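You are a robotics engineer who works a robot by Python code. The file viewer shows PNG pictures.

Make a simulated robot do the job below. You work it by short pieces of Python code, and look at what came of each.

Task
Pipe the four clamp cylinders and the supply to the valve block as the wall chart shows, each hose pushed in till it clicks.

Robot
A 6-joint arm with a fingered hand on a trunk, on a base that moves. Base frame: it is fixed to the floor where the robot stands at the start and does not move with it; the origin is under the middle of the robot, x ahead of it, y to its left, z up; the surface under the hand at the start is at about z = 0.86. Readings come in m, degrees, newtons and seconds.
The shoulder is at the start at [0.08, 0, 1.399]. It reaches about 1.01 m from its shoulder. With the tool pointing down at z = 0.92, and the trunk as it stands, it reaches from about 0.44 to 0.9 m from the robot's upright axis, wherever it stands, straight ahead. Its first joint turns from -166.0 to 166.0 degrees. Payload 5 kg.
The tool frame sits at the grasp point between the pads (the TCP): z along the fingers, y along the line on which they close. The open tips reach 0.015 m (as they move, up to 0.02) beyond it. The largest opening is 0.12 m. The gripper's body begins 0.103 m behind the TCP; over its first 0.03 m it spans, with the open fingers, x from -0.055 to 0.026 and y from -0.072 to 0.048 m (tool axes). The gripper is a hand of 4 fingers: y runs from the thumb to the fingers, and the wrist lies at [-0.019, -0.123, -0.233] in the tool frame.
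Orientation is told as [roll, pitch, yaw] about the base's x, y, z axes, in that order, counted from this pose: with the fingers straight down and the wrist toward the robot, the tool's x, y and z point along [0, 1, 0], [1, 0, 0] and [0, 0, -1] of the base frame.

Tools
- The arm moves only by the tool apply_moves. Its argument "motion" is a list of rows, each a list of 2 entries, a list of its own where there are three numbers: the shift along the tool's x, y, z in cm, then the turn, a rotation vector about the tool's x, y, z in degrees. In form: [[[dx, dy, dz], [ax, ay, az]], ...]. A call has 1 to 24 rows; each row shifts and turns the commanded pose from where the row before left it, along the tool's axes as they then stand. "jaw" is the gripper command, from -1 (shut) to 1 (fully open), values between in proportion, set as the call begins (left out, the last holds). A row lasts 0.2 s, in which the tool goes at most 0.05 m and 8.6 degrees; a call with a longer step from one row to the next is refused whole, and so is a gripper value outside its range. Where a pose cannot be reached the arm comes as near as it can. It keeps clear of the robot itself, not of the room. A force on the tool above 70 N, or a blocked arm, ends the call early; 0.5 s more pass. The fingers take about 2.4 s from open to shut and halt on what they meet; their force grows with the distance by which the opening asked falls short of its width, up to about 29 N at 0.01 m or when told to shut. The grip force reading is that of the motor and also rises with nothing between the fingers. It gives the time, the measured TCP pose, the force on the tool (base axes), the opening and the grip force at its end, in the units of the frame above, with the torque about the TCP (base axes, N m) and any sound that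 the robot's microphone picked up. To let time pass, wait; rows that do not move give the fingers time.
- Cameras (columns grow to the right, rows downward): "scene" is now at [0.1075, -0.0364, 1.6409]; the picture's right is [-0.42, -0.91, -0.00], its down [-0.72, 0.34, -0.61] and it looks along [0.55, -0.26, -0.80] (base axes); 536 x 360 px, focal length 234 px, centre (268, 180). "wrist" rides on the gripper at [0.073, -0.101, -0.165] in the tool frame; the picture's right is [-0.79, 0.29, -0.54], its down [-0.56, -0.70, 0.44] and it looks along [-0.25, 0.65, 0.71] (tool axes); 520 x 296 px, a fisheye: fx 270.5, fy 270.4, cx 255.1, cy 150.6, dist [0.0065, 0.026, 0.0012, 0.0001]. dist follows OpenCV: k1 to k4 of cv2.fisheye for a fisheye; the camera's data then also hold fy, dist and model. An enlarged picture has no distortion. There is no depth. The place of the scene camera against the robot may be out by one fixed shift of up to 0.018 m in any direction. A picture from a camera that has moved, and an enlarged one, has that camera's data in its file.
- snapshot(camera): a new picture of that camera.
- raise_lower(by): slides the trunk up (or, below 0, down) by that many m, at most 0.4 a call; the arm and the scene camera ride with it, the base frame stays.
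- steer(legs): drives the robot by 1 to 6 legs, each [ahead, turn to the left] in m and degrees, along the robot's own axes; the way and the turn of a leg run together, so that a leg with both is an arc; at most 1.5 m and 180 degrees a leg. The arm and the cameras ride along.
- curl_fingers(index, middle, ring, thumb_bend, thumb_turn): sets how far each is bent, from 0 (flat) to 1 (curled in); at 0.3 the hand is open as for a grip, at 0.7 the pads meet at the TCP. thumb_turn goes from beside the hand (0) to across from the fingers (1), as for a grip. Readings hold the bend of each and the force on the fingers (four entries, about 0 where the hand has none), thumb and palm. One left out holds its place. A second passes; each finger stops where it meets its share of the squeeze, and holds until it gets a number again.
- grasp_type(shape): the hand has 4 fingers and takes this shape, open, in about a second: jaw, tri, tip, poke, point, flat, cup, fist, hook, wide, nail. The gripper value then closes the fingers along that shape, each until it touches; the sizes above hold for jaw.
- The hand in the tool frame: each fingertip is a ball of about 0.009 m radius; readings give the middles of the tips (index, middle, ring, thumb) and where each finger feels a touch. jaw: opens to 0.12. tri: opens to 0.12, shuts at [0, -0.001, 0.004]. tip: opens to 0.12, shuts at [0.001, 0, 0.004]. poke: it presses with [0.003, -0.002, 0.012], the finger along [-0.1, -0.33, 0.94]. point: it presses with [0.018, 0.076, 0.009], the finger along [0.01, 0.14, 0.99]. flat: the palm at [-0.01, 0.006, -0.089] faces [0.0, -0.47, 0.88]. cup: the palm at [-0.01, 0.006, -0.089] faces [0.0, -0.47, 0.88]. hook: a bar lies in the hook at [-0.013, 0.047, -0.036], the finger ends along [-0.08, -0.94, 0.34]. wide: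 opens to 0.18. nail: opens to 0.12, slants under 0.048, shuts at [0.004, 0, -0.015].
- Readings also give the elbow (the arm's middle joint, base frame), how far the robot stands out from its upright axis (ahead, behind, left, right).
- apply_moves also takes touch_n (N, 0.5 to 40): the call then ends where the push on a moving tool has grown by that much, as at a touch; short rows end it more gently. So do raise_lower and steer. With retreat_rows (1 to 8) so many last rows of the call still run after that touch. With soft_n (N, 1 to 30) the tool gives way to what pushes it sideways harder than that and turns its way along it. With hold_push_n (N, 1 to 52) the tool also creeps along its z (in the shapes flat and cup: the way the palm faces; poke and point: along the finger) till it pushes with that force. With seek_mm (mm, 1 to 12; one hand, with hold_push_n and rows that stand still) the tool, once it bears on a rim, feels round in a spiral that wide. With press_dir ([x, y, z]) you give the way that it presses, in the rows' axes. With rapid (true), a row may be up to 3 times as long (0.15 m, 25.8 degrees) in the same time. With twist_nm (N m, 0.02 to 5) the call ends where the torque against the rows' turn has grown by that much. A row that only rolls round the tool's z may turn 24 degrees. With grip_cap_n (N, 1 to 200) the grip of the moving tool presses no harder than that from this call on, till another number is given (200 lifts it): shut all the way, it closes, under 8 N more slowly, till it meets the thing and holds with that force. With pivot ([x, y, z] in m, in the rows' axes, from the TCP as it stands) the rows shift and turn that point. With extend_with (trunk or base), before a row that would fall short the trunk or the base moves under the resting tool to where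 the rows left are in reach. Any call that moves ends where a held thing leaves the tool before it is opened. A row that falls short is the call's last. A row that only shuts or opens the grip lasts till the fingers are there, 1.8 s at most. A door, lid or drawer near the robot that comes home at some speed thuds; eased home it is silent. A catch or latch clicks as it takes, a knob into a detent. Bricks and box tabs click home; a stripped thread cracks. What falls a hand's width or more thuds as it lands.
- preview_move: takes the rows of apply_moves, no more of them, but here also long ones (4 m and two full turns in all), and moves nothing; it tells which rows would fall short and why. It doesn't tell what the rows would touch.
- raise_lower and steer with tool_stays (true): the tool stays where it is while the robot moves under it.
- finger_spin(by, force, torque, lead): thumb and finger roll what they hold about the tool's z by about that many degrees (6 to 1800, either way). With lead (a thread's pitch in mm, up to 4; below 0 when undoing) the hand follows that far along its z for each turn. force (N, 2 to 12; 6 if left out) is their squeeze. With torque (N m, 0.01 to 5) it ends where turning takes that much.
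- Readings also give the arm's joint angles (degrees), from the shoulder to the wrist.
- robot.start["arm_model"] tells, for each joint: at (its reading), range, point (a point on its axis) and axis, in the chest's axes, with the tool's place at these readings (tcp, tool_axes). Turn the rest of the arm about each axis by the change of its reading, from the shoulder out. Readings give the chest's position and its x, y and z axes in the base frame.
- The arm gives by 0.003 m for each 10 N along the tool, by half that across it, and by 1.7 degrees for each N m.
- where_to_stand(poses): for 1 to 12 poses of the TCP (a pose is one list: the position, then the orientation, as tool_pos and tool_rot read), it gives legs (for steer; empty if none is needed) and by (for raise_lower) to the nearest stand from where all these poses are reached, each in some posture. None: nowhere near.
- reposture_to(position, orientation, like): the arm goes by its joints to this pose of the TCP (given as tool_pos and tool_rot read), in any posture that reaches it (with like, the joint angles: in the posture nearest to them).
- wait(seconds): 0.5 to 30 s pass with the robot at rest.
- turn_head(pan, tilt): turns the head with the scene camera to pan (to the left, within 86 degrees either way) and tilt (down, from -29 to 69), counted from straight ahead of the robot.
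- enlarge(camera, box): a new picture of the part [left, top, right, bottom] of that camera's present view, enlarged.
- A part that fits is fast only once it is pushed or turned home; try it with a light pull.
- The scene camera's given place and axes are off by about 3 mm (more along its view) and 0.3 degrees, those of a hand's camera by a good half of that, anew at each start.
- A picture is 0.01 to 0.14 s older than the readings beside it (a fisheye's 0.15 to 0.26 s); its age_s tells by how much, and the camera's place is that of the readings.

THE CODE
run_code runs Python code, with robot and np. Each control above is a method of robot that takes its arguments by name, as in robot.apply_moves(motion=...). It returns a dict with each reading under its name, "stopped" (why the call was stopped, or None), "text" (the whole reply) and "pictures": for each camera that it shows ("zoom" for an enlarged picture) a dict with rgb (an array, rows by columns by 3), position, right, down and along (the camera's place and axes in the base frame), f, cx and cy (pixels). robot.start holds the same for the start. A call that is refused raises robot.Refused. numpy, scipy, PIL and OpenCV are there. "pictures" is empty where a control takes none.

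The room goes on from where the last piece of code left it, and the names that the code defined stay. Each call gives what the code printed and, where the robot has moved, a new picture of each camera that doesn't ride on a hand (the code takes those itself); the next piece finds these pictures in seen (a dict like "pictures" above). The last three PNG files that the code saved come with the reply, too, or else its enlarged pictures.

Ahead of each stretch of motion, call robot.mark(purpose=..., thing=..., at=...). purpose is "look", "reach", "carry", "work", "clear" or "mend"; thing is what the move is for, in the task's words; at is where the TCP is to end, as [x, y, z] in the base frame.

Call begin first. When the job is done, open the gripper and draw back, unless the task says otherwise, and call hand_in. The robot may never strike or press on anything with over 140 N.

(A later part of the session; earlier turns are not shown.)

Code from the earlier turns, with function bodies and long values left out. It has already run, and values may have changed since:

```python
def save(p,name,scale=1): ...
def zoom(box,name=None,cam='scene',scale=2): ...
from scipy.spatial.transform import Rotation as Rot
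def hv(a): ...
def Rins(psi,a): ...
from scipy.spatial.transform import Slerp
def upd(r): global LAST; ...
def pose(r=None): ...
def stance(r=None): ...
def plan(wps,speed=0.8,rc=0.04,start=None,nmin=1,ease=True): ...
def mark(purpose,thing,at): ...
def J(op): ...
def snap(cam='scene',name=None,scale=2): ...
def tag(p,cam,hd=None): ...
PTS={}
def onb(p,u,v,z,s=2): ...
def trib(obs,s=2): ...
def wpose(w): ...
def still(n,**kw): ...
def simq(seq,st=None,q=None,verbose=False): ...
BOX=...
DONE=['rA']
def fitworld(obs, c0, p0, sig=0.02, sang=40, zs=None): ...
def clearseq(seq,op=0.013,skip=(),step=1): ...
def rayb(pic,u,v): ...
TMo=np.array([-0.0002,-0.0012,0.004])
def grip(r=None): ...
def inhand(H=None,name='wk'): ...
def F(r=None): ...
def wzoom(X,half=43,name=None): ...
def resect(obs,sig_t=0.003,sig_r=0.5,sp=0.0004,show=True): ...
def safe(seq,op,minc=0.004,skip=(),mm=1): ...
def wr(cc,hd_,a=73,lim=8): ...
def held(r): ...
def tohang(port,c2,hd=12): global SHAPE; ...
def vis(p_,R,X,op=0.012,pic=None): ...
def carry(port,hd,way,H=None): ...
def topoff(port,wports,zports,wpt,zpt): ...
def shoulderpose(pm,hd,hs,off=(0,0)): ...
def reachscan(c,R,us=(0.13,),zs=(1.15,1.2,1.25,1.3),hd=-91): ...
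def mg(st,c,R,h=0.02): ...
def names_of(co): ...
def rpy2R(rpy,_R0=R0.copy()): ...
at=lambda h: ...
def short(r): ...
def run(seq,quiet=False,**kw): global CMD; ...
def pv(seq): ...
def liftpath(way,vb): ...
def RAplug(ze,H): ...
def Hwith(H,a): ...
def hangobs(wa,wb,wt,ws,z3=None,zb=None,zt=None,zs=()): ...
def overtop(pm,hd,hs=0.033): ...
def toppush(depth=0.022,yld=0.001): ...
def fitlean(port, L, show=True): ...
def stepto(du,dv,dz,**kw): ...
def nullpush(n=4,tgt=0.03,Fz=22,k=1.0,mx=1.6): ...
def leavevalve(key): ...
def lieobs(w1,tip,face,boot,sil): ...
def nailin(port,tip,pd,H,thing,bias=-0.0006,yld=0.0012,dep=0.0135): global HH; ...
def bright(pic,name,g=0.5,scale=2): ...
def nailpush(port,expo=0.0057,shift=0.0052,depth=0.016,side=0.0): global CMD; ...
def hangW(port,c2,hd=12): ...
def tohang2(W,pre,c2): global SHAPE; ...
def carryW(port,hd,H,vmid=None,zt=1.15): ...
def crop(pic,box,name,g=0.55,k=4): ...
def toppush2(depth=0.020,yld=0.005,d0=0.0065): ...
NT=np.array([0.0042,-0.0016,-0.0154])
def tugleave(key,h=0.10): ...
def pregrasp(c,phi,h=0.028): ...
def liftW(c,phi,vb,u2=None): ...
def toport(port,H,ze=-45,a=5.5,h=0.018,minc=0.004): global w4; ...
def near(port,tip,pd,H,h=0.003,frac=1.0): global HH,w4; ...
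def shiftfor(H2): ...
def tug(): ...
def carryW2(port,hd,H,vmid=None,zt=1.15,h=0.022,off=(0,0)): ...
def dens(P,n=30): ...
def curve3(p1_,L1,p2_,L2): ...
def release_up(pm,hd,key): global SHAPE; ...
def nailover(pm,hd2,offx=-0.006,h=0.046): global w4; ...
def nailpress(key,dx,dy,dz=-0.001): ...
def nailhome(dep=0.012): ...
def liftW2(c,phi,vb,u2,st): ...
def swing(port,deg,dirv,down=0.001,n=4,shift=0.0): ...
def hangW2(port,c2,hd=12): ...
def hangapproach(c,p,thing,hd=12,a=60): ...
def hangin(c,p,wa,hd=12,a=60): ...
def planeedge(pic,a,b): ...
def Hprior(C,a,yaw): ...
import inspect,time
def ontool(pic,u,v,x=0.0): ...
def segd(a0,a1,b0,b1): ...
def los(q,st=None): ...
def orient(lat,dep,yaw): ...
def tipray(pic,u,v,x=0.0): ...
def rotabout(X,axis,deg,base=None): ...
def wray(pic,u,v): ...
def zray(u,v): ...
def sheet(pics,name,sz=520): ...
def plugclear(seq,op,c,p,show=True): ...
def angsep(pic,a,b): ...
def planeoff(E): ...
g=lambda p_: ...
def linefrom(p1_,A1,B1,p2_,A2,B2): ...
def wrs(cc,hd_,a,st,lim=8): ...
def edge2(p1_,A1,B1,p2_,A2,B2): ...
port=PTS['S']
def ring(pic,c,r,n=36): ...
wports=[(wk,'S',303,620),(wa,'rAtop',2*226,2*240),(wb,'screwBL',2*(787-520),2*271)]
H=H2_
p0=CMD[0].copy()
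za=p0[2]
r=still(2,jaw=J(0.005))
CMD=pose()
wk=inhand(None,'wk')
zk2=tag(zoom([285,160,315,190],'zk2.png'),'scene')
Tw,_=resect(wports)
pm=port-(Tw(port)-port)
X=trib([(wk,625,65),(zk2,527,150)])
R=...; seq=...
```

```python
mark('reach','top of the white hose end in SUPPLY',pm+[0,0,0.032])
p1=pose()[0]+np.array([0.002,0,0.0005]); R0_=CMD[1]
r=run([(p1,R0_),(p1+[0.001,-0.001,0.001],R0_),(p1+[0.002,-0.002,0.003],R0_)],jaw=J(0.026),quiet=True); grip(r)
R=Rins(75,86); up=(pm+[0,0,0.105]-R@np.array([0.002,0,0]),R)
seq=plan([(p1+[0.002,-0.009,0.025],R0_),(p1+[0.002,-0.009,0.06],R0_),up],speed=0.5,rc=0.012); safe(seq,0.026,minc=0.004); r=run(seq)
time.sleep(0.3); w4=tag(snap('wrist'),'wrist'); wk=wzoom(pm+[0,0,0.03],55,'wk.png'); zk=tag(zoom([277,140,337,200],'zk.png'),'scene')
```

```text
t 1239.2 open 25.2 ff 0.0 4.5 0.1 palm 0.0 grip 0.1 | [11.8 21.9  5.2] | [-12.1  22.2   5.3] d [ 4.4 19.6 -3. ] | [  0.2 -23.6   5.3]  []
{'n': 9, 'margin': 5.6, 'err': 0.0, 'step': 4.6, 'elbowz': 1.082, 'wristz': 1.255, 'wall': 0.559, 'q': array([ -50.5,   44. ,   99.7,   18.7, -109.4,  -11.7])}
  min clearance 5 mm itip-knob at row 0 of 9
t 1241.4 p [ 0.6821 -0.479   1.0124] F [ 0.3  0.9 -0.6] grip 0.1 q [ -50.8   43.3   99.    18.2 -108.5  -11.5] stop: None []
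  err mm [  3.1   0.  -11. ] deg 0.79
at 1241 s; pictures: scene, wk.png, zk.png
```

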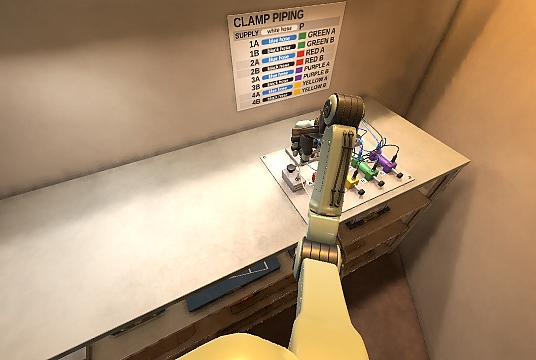

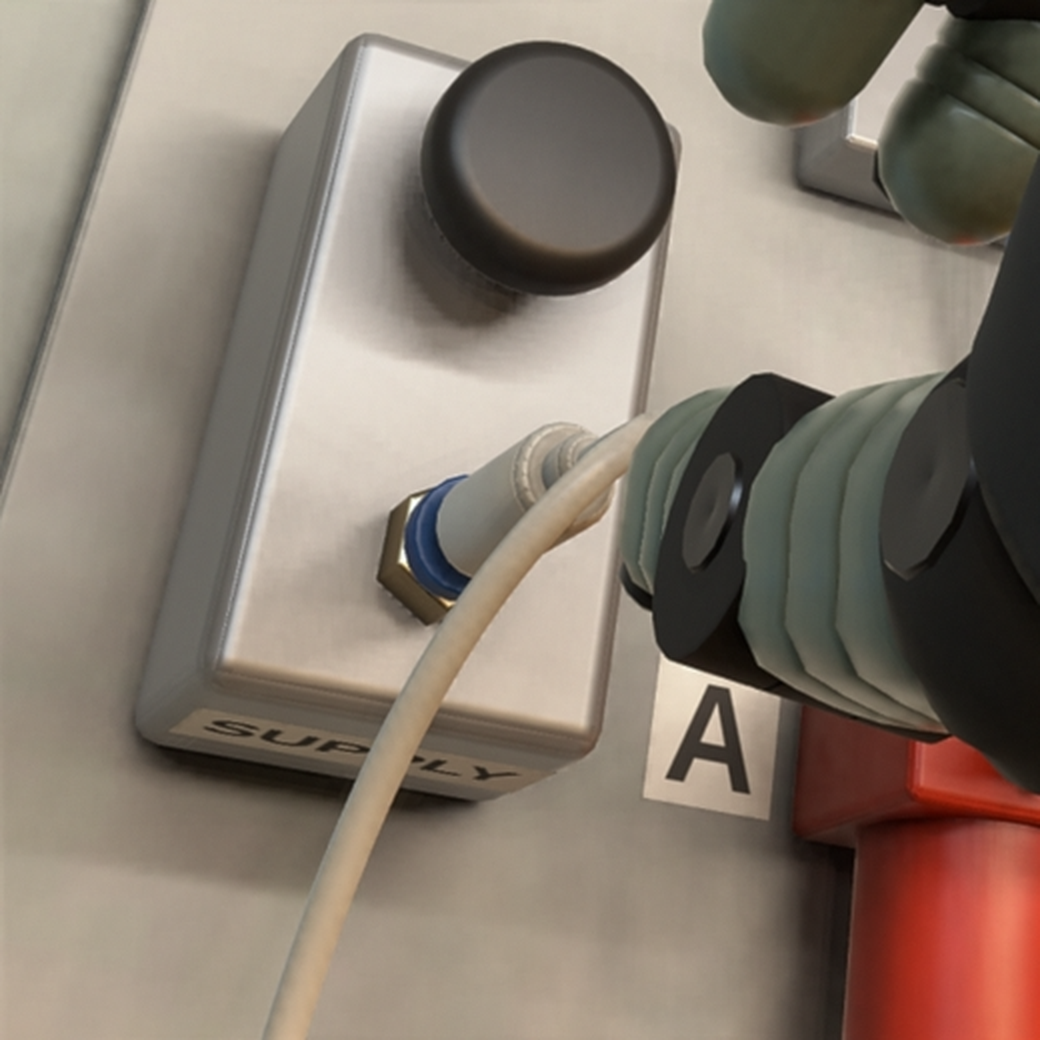

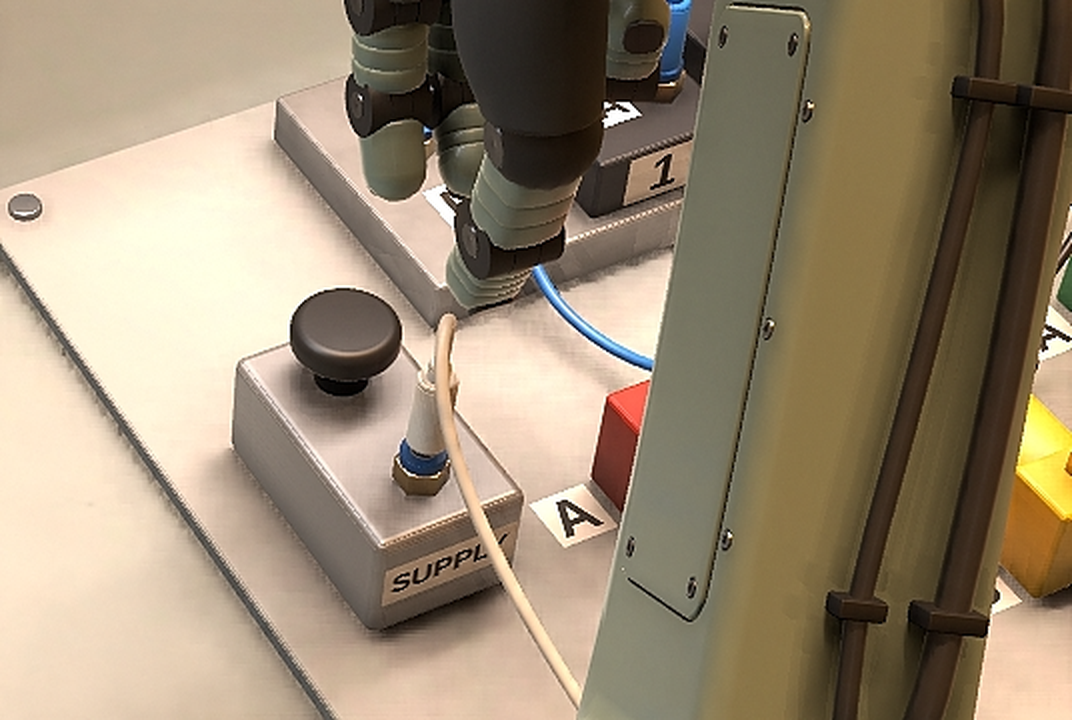

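```python
CMD=pose(); print(CMD[0])
# plug position from above
print('top via wrist',onb(wk,583,462,pm[2]+0.0355),'scene',onb(zk,443,368,pm[2]+0.0355))
print('port via wrist',onb(wk,470,530,pm[2]))
def planepts(pic,uv,phi,c):
    n=np.array([-np.sin(np.radians(phi)),np.cos(np.radians(phi)),0]); out=[]
    for u,v in uv:
        o,d=rayb(pic,u,v); t=((c-o)@n)/(d@n); X=o+t*d; out.append(((X-c)@hv(phi),X[2]))
    return np.round(np.array(out),3).tolist()
for phi in (170,175,180,185,190):
    print(phi,planepts(wk,[(600,462),(520,555),(430,680),(350,850),(290,1030)],phi,pm),'\n   ',planepts(zk,[(444,350),(448,430),(480,525),(530,620),(575,695)],phi,pm))
```

```text
[ 0.6821 -0.479   1.0124]
top via wrist [ 0.6798 -0.4786  0.954 ] scene [ 0.6797 -0.4816  0.954 ]
port via wrist [ 0.6807 -0.4778  0.9185]
170 [[0.003, 0.965], [0.009, 0.946], [0.019, 0.926], [0.036, 0.916], [0.055, 0.918]] 
    [[0.007, 0.97], [0.016, 0.946], [0.043, 0.935], [0.08, 0.935], [0.11, 0.938]]
175 [[0.003, 0.964], [0.008, 0.944], [0.017, 0.92], [0.034, 0.904], [0.053, 0.899]] 
    [[0.006, 0.969], [0.014, 0.944], [0.038, 0.928], [0.07, 0.921], [0.097, 0.919]]
180 [[0.003, 0.963], [0.007, 0.941], [0.016, 0.915], [0.032, 0.894], [0.051, 0.882]] 
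    [[0.005, 0.968], [0.012, 0.942], [0.033, 0.922], [0.063, 0.91], [0.087, 0.904]]
185 [[0.002, 0.963], [0.007, 0.94], [0.015, 0.911], [0.031, 0.884], [0.049, 0.865]] 
    [[0.005, 0.967], [0.011, 0.94], [0.03, 0.917], [0.057, 0.902], [0.08, 0.891]]
190 [[0.002, 0.962], [0.006, 0.938], [0.014, 0.907], [0.029, 0.875], [0.048, 0.85]] 
    [[0.004, 0.967], [0.01, 0.939], [0.028, 0.914], [0.053, 0.894], [0.074, 0.881]]
at 1241 s; pictures: none, as the robot has not moved
```

```python
pm=np.array([0.6800,-0.4780,0.9185])
R=Rins(110,88); tg=(pm+[0,0,0.046]-R@NT,R); p0_,R0_=CMD[0].copy(),CMD[1]; sl=Slerp([0,1],Rot.from_matrix([R0_,R]))
ts=[0,0,0.05,0.12,0.22,0.35,0.5,0.65,0.8,0.92,1,1]; rs=[0.15,0.35,0.6,0.8,1,1,1,1,1,1,1,1]; os_=[0.2,0.4,0.7,1,1,1,1,1,0.8,0.4,0,0]
seq=[(p0_+(tg[0]-p0_)*t+R[:,0]*-0.007*o,sl(s_).as_matrix()) for t,s_,o in zip(ts,rs,os_)]
print(simq(seq)); print(tg[0])
upd(robot.grasp_type(shape='nail')); SHAPE='nail'
R=nailover(pm,110,-0.007)
wk=tag(zoom([215,150,305,240],'wk.png',cam='wrist'),'wrist'); zk2=tag(zoom([285,160,315,190],'zk2.png'),'scene')
```

```text
{'n': 12, 'margin': 4.3, 'err': 0.0, 'step': 7.9, 'elbowz': 1.076, 'wristz': 1.244, 'wall': 0.531, 'q': array([ -47.1,   44.3,   83.2,   35.1, -106.8,  -45.8])}
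[ 0.6828 -0.4809  0.949 ]
{'n': 12, 'margin': 4.3, 'err': 0.0, 'step': 7.9, 'elbowz': 1.076, 'wristz': 1.244, 'wall': 0.531, 'q': array([ -47.1,   44.3,   83.2,   35.1, -106.8,  -45.8])}
  min clearance 25 mm itip-knob at row 10 of 12
every row is in reach
Traceback (most recent call last):
  File "code592", line 7, in <module>
    R=nailover(pm,110,-0.007)
  File "code420", line 6, in nailover
    r=run(seq,jaw=J(0.024)); grip(r); time.sleep(0.3); w4=tag(snap('wrist'),'wrist'); return R
  File "code285", line 8, in run
    r=upd(robot.apply_moves(motion=rows[i:i+n],**kw))
          ~~~~~~~~~~~~~~~~~^^^^^^^^^^^^^^^^^^^^^^^^^
Refused: row 3 steps farther than a row can; nothing moved
at 1242 s; pictures: scene
```

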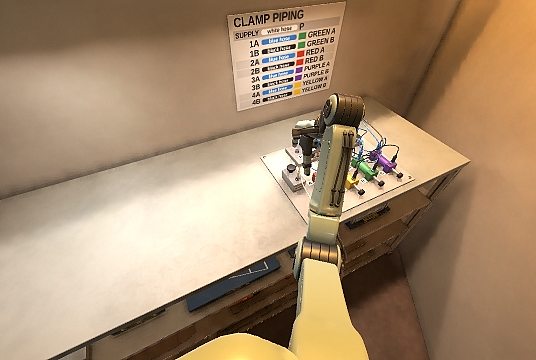

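```python
p0_,R0_=CMD[0].copy(),CMD[1]; sl=Slerp([0,1],Rot.from_matrix([R0_,R]))
ts=[0,0,0.03,0.08,0.16,0.3,0.46,0.62,0.78,0.92,1,1]; rs=[0.14,0.34,0.56,0.77,0.93,1,1,1,1,1,1,1]; os_=[0.2,0.4,0.7,1,1,1,1,1,0.8,0.4,0,0]
seq=[(p0_+(tg[0]-p0_)*t+R[:,0]*-0.007*o,sl(s_).as_matrix()) for t,s_,o in zip(ts,rs,os_)]
safe(seq,0.024,minc=0.004); pv(seq)
r=run(seq,jaw=J(0.024)); grip(r); time.sleep(0.3); w4=tag(snap('wrist'),'wrist')
wk=tag(zoom([215,150,305,240],'wk.png',cam='wrist'),'wrist'); zk2=tag(zoom([285,155,315,185],'zk2.png'),'scene')
```

```text
{'n': 12, 'margin': 4.4, 'err': 0.0, 'step': 6.9, 'elbowz': 1.076, 'wristz': 1.244, 'wall': 0.531, 'q': array([ -47.1,   44.3,   83.2,   35.1, -106.8,  -45.8])}
  min clearance 25 mm itip-knob at row 10 of 12
every row is in reach
t 1245.0 p [ 0.6833 -0.4827  0.9491] F [-0.3 -0.1 -0.8] grip 0.1 q [ -47.2   44.6   82.7   35.1 -106.8  -46.1] stop: None []
  err mm [ 0.6 -1.8  0.1] deg 0.31
  t 1245.0 open 23.8 ff 0.1 0.0 0.0 palm 0.0 grip 0.1 | [  4.2  21.  -15. ] | [  2.6 -22.2 -16.6]  []
at 1245 s; pictures: scene, wk.png, zk2.png
```

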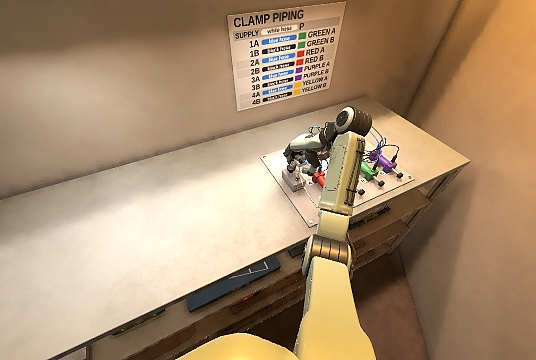

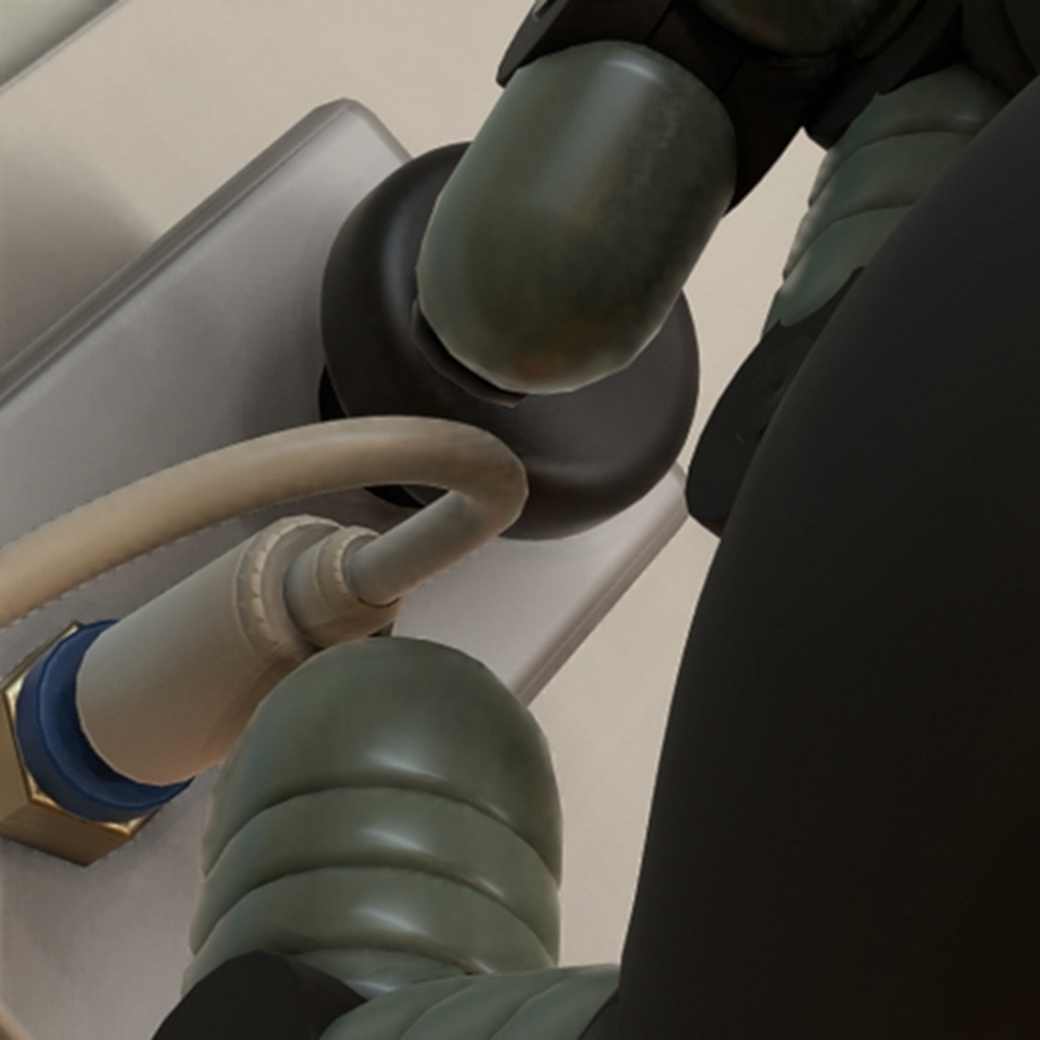

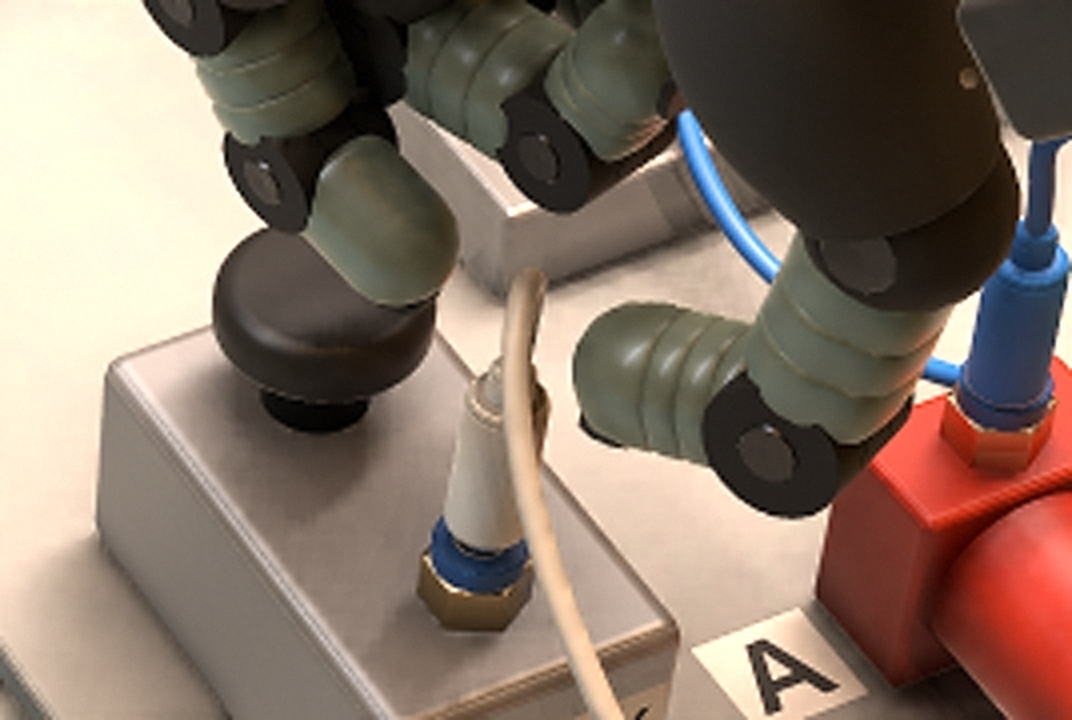

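```python
P_,R_=wpose(wk)
for zt in (0.034,0.0357,0.0375):
    print(zt,np.round(R_.T@(onb(wk,372,570,pm[2]+zt)-P_)*1000,1))
X,e=trib([(wk,372,570),(zk2,515,367)]); print(X,e,np.round(R_.T@(X-P_)*1000,1))
# port via wrist, gap
print('port',onb(wk,118,708,pm[2]))
crop(wk,[0,480,440,880],'c1.png',0.7,2); crop(zk2,[400,330,580,640],'c2.png',0.8,3)
```

```text
0.034 [ 3.3  0.4 -2.5]
0.0357 [ 4.  -0.7 -4.2]
0.0375 [ 4.8 -1.8 -6. ]
[ 0.6763 -0.478   0.9609] [0.0003 0.0003] [  6.9  -5.2 -10.8]
port [ 0.6809 -0.4768  0.9185]
at 1245 s; pictures: c1.png, c2.png
```

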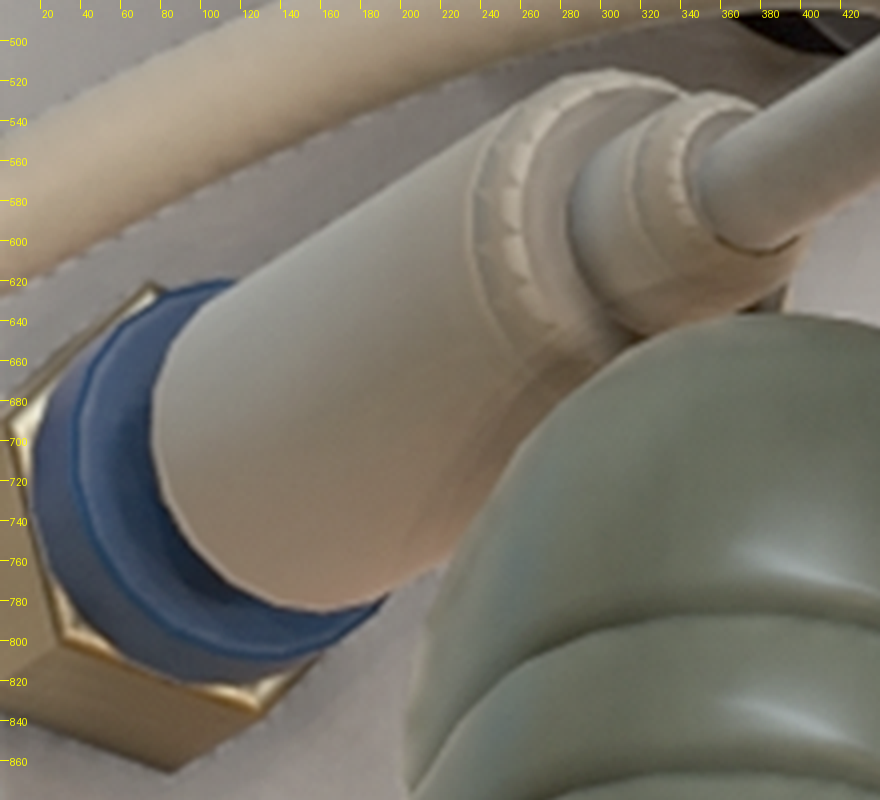

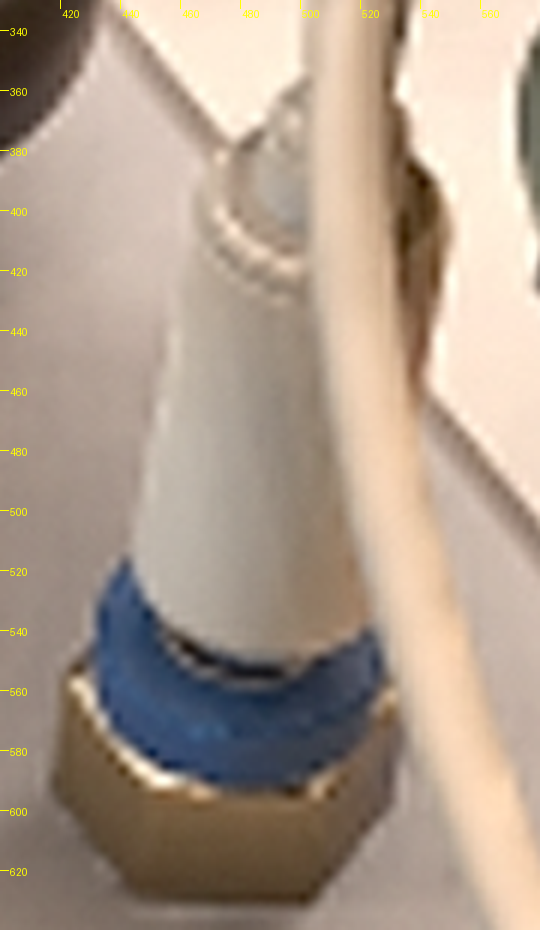

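```python
r=nailpress('SUPPLY',0.0040-0.0045,-0.0007+0.0018,-0.0055)
r=nailhome()
time.sleep(0.3)
wk=tag(zoom([215,150,305,240],'wk.png',cam='wrist'),'wrist'); zk2=tag(zoom([285,155,315,185],'zk2.png'),'scene')
```

```text
t 1246.3 open 0.3 ff 0.3 0.1 0.0 palm 0.0 grip 0.1 | [  5.3   7.  -14.2] d [ 3.2 -5.8  9.1] | [  3.5 -13.6 -15.9]  []
[-0.1 -0.1  0. ]
  t 1248.0 open 0.3 ff 0.7 0.0 0.1 palm 0.1 grip 10.0 | [  5.8   5.2 -15.1] d [ 4.4 -6.3  9.3] | [  3.8 -10.9 -17.3] stopped in row 5: the force on the tool changed by as much as was asked; the commanded pose now lies on the row's line, as far along as the tool got []
[0.5 0.4 3.4] descended 0.0011999999999999789
  t 1249.6 open 0.3 ff 7.1 0.0 7.3 palm 0.0 grip 10.2 | [  5.9   4.1 -15.7] d [ 3.3 -3.5  8.4] | [  3.8 -10.9 -17.3] d [-2.8  7.   9.4]  [('heard', 'snap')]
[-0.2  0.1 16.7] descended 0.0050000000000000044
at 1250 s; pictures: scene, wk.png, zk2.png
```

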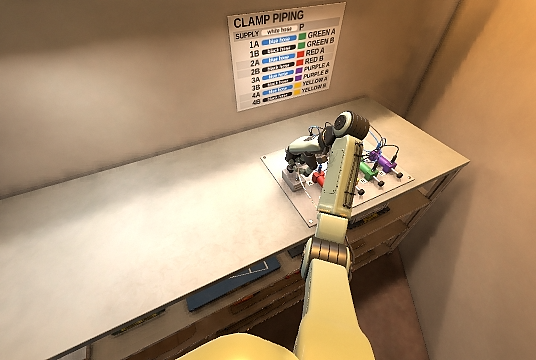

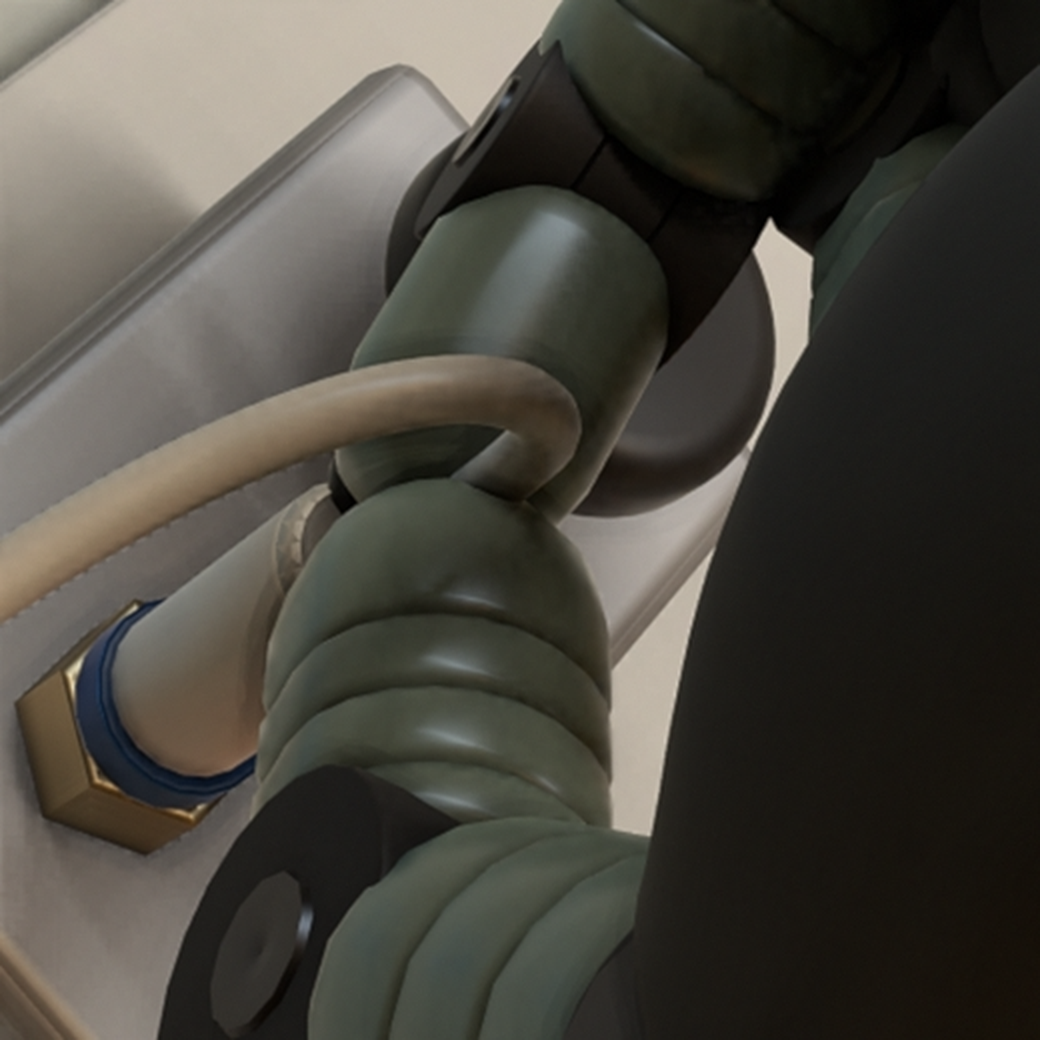

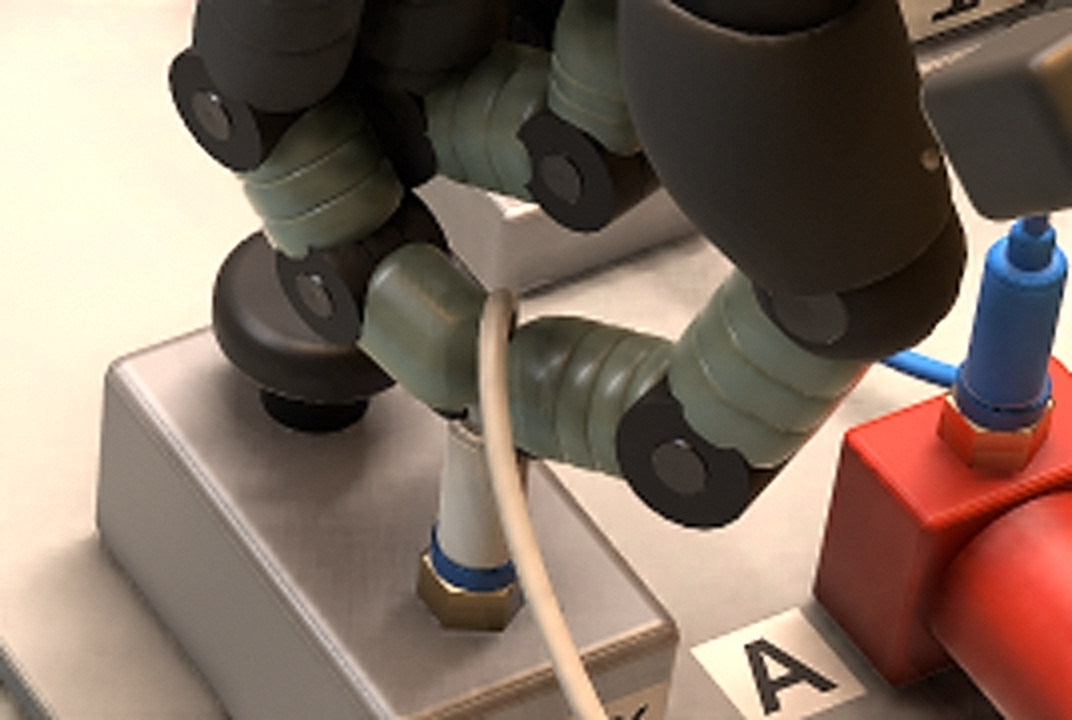

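```python
DONE.append('S')
p1,Rq=tugleave('SUPPLY')
seq=plan([(p1+Rq[:,0]*-0.007+[0,0,0.025],Rq),(p1+Rq[:,0]*-0.007+[0,0,0.06],Rq),wr(p1+[-0.01,-0.01,0.12],95,76)],speed=0.5,rc=0.015); safe(seq,0.024,minc=0.004); pv(seq)
r=run(seq); grip(r); time.sleep(0.3)
w4=tag(snap('wrist'),'wrist'); sheet([w4],'w.png'); z=tag(zoom([250,130,400,280],'z.png'),'scene')
```

```text
pull [ 0.4 -0.2 -0.9]
  t 1253.7 open 25.0 ff 0.0 0.0 0.0 palm 0.0 grip 0.1 | [  3.8  22.8 -15.9] | [  2.8 -21.5 -16.6]  []
{'n': 10, 'margin': 4.8, 'err': 0.0, 'step': 4.0, 'elbowz': 1.079, 'wristz': 1.264, 'wall': 0.529, 'q': array([ -42.6,   47.4,   94.1,   42.3, -107.3,  -19.4])}
  min clearance 9 mm ttip-Splug at row 0 of 10
every row is in reach
t 1256.1 p [ 0.6768 -0.4902  1.0606] F [ 0.2 -0.4 -0.1] grip 0.0 q [ -42.7   47.4   93.6   42.2 -107.1  -20.2] stop: None []
  err mm [ 1.9  0.9 -1.8] deg 0.46
  t 1256.1 open 25.0 ff 0.0 0.0 0.0 palm 0.0 grip 0.0 | [  3.8  22.8 -15.9] | [  2.8 -21.5 -16.6]  []
at 1256 s; pictures: scene, w.png, z.png
```

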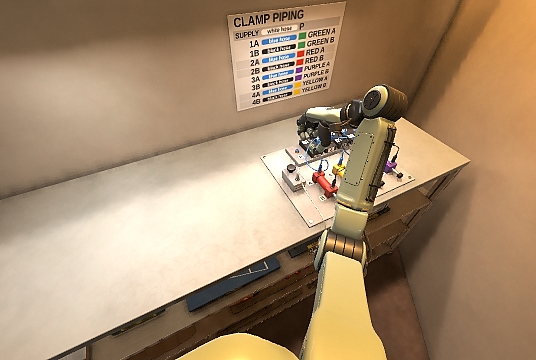

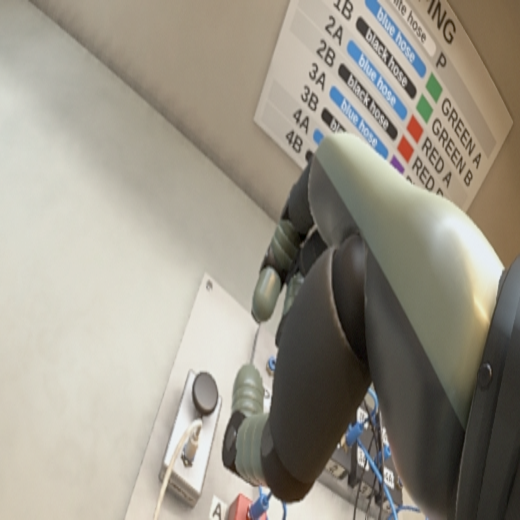

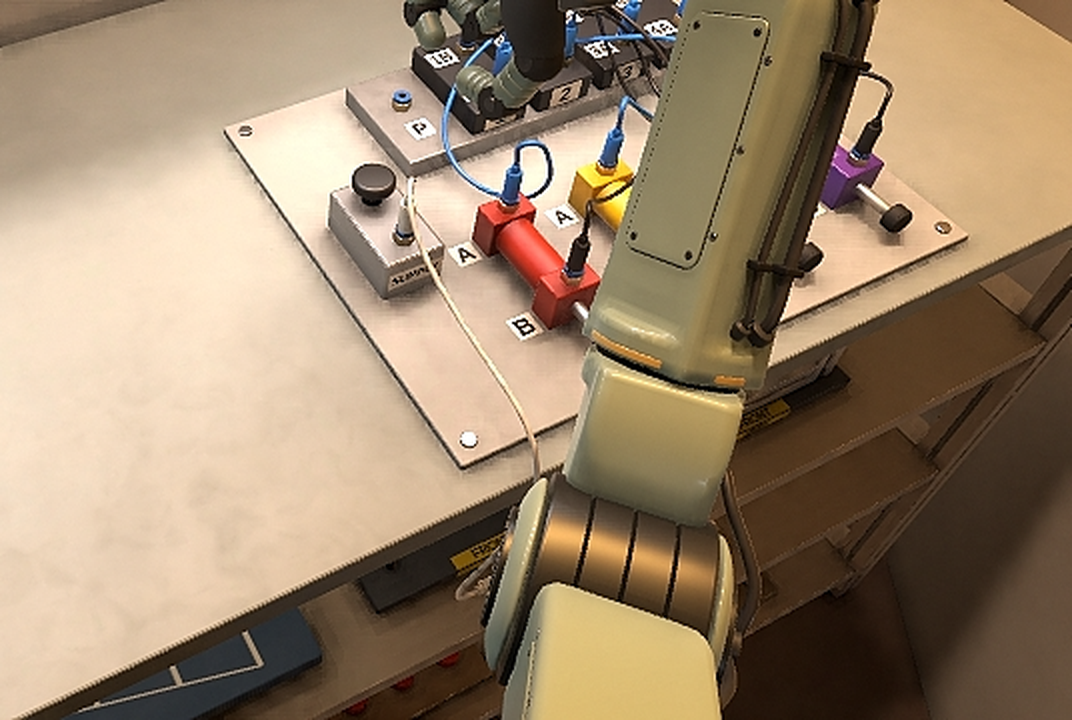

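```python
print(onb(z,538,470,0.8605+0.003))
o,d=rayb(z,462,592); 
for u in (0.45,0.47,0.49): print(o+d*(u-o[0])/d[0])
print(stance())
c2=np.array([0.47,-0.485,0.72])
W=[wr([0.54,-0.53,1.05],60,70),wr([0.41,-0.56,0.92],22,66),wr([0.395,-0.535,0.77],14,62)]
seq=plan(W,speed=0.7,rc=0.05); print(len(seq)); safe(seq,0.05,minc=0.01); pv(seq)
```

```text
[ 0.4908 -0.4747  0.8635]
[ 0.45   -0.3912  0.8351]
[ 0.47   -0.4134  0.777 ]
[ 0.49   -0.4356  0.7189]
(np.float64(0.13483953954305533), np.float64(-0.05715897633632728), np.float64(-90.2418610387322), np.float64(1.2693))
18
{'n': 18, 'margin': 7.8, 'err': 0.0, 'step': 6.5, 'elbowz': 1.154, 'wristz': 1.26, 'wall': 0.538, 'q': array([-19.1,  -4.8, 120. ,  19.6, -74.3,  16.2])}
  min clearance 68 mm index-table at row 14 of 18
every row is in reach
at 1256 s; pictures: scene
```

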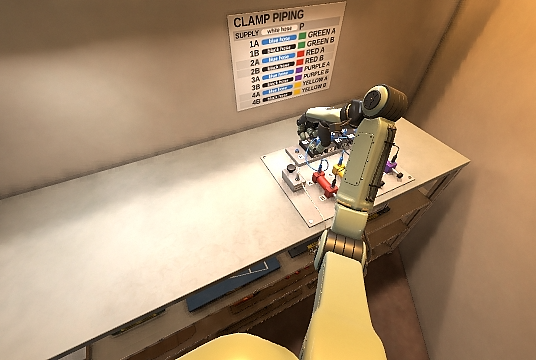

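```python
mark('reach','free end of the white hose',[0.47,-0.47,0.72])
W=[wr([0.54,-0.53,1.05],60,70),wr([0.41,-0.555,0.92],22,66),wr([0.39,-0.525,0.78],14,62)]
seq=plan(W,speed=0.7,rc=0.05); safe(seq,0.05,minc=0.01); pv(seq)
r=run(seq); upd(robot.grasp_type(shape='tri')); SHAPE='tri'
time.sleep(0.3); w4=tag(snap('wrist'),'wrist'); save(w4,'w.png',2); z=tag(zoom([280,200,380,300],'z.png'),'scene')
```

```text
{'n': 18, 'margin': 7.8, 'err': 0.0, 'step': 6.4, 'elbowz': 1.155, 'wristz': 1.26, 'wall': 0.542, 'q': array([-18.9,  -5.8, 122.8,  19.6, -76. ,  16.6])}
  min clearance 71 mm index-table at row 14 of 18
every row is in reach
t 1260.1 p [ 0.3881 -0.5278  0.7814] F [-0.3  0.8  0.2] grip 0.1 q [-18.6  -5.5 122.1  20.  -75.8  16. ] stop: None []
  err mm [-0.6 -1.2 -2.2] deg 0.31
at 1261 s; pictures: scene, w.png, z.png
```

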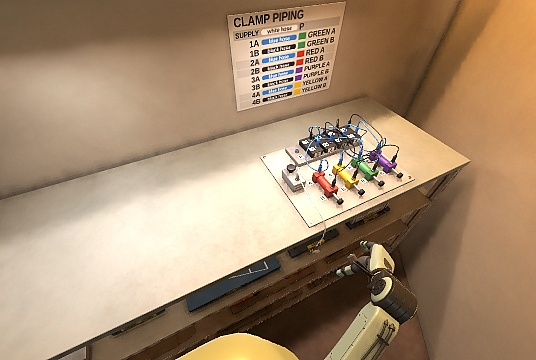

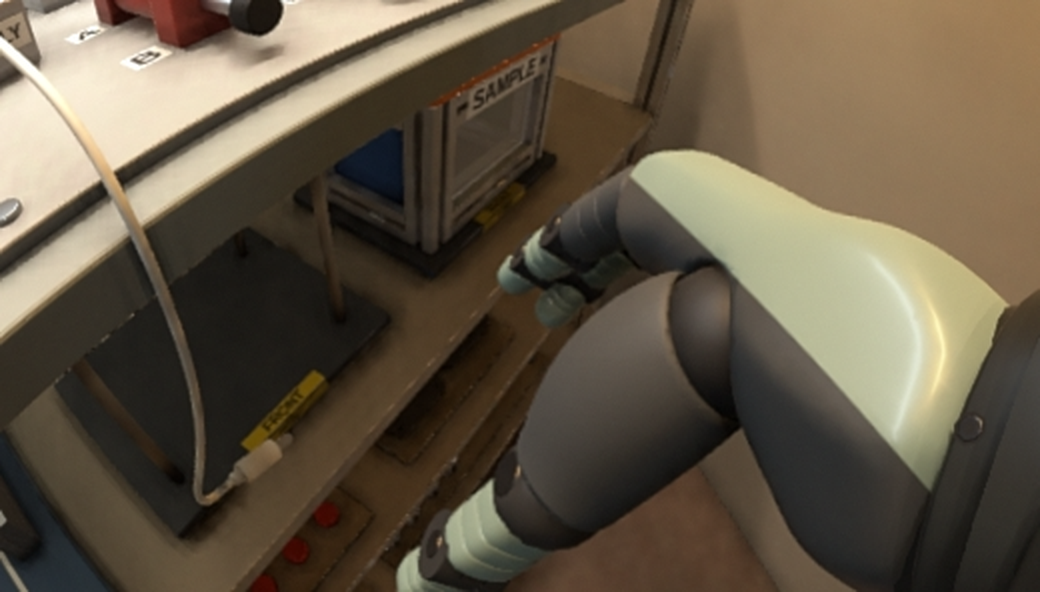

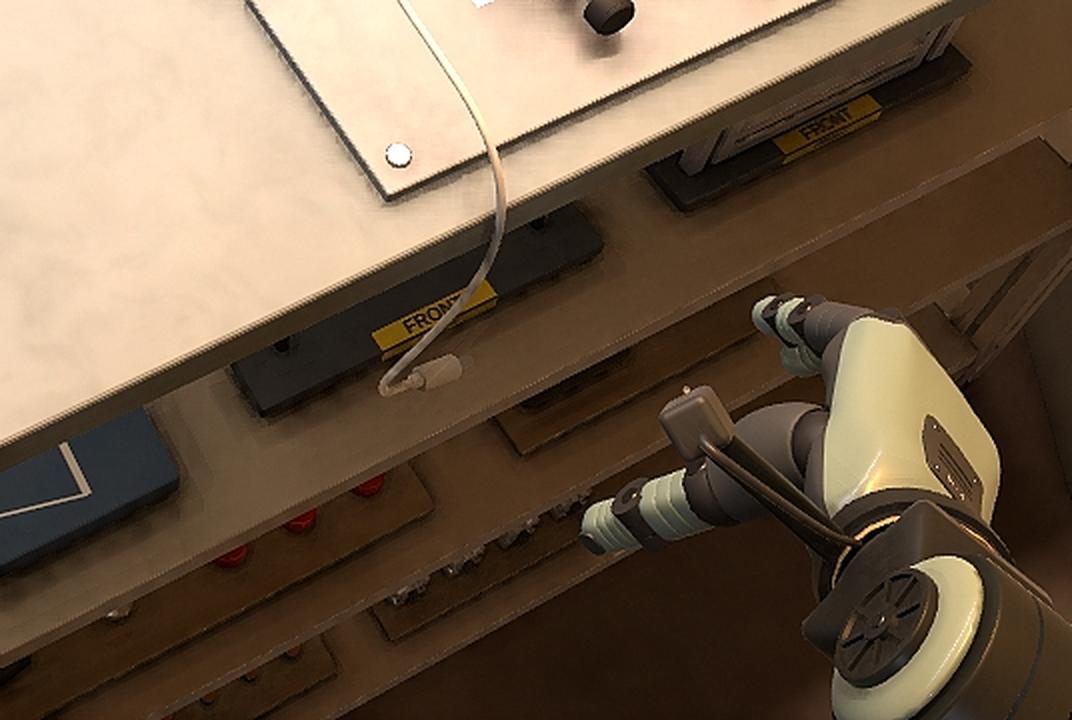

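```python
wa=tag(zoom([85,200,165,280],cam='wrist'),'wrist'); z3=tag(zoom([302,238,326,262]),'scene')
bright(wa,'wa.png') if 'name' in inspect.signature(bright).parameters else None
print(TMo)
crop(z3,[0,0,1072,720],'z3.png',0.5,1)
```

```text
[-0.0002 -0.0012  0.004 ]
at 1261 s; pictures: wa.png, z3.png
```

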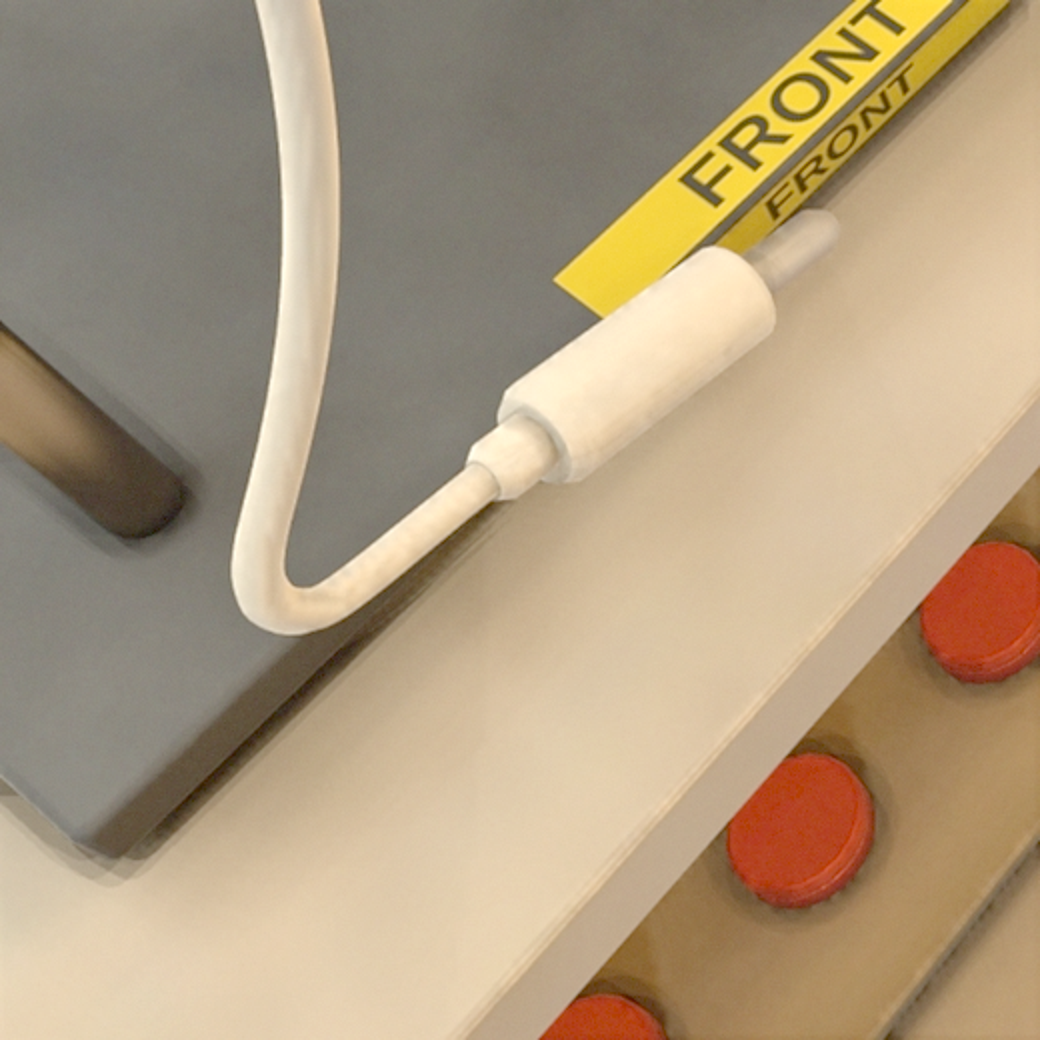

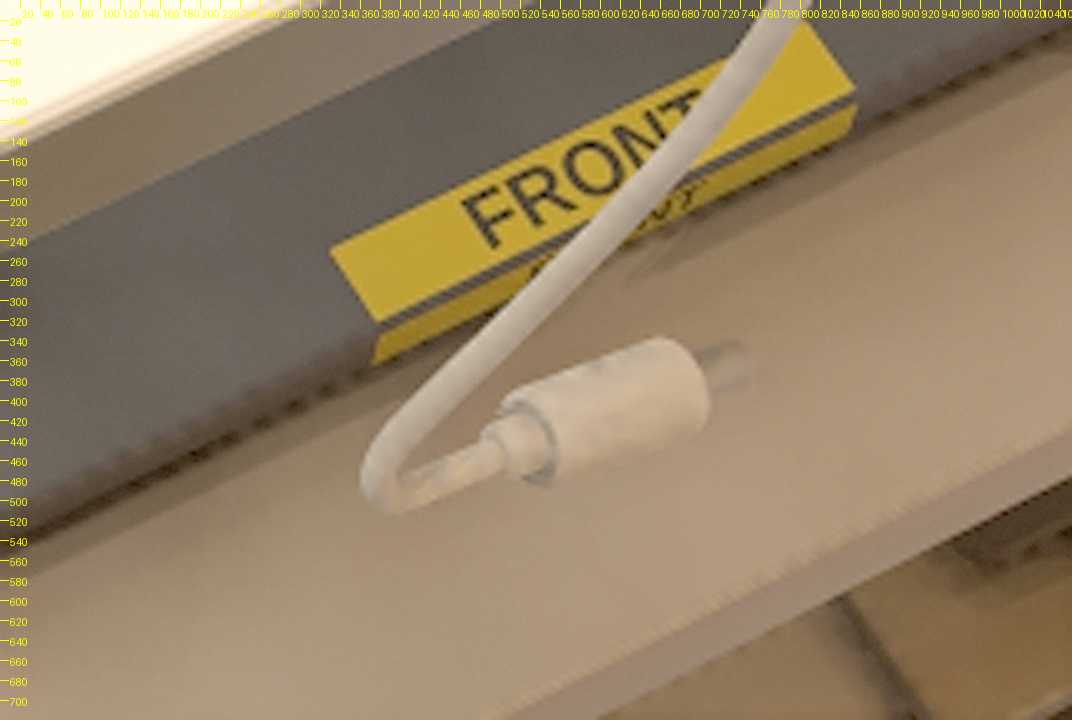

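```python
obs=hangobs(wa,(483,481),(823,229),[(560,349),(660,279),(620,450),(730,366)],z3,(492,455),(741,363),[(560,372),(630,345),(600,465),(670,441)])
c,p=fitworld(obs,np.array([0.48,-0.46,0.73]),[0,-0.9,-0.3])
print('kink',trib([(wa,285,612),(z3,390,495)]), 'mid', trib([(wa,258,560),(z3,378,465)]))
```

```text
C [ 0.4914 -0.4665  0.6995] p [ 0.0724 -0.9053 -0.4186] az -85.4 el -24.7 sd mm [1.2 0.8 2.3] deg [0.6 0.6] maxres 1.5
kink (array([ 0.4867, -0.4314,  0.7204]), array([0.0005, 0.0005])) mid (array([ 0.4911, -0.4325,  0.7214]), array([0.0015, 0.0015]))
at 1261 s; pictures: none, as the robot has not moved
```

```python
print({k:v for k,v in BOX.items() if k in('table','rack') or 'rack' in k or 'tab' in k}); print(list(BOX))
# hose polyline near the plug
hz=[c-p*0.018,c-p*0.034,np.array([0.4875,-0.4305,0.7205])]
for a_,b_ in [((275,480),(470,365)),((300,380),(560,270)),((312,200),(690,130))]:
    X,e=trib([(wa,*a_),(z3,*b_)]); print(X,e)
port=PTS['S']
curve3(wa,[(258,560),(275,480),(298,360),(312,200),(290,10)],z3,[(378,480),(400,425),(470,362),(560,270),(690,128),(790,5)])
```

```text
{'table': (0.49, 1.11, -1.2, 0.59, 0.825, 0.8605), 'rack': (0.495, 1.11, -1.2, 0.59, 0.0, 0.605)}
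['table', 'plate', 'supply', 'manifold', 'valves', 'wall', 'shelf', 'rAblk', 'rBblk', 'rbarrel', 'rrod', 'yAblk', 'yBblk', 'ybarrel', 'yrod', 'gAblk', 'gBblk', 'gbarrel', 'grod', 'pAblk', 'pBblk', 'pbarrel', 'prod', 'rack', 'sample', 'samplebase']
[ 0.4867 -0.4391  0.742 ] [0.0019 0.0019]
[ 0.4838 -0.4463  0.7594] [0.0045 0.0045]
[ 0.4805 -0.4561  0.7853] [0.0072 0.0072]
(258, 560) [array([-190.,   43., -196.])]
(275, 480) [array([-189.,   38., -188.])]
(298, 360) [array([-191.,   31., -174.])]
(312, 200) [array([-192.,   23., -156.])]
(290, 10) [array([-195.,   17., -131.])]
at 1261 s; pictures: none, as the robot has not moved
```

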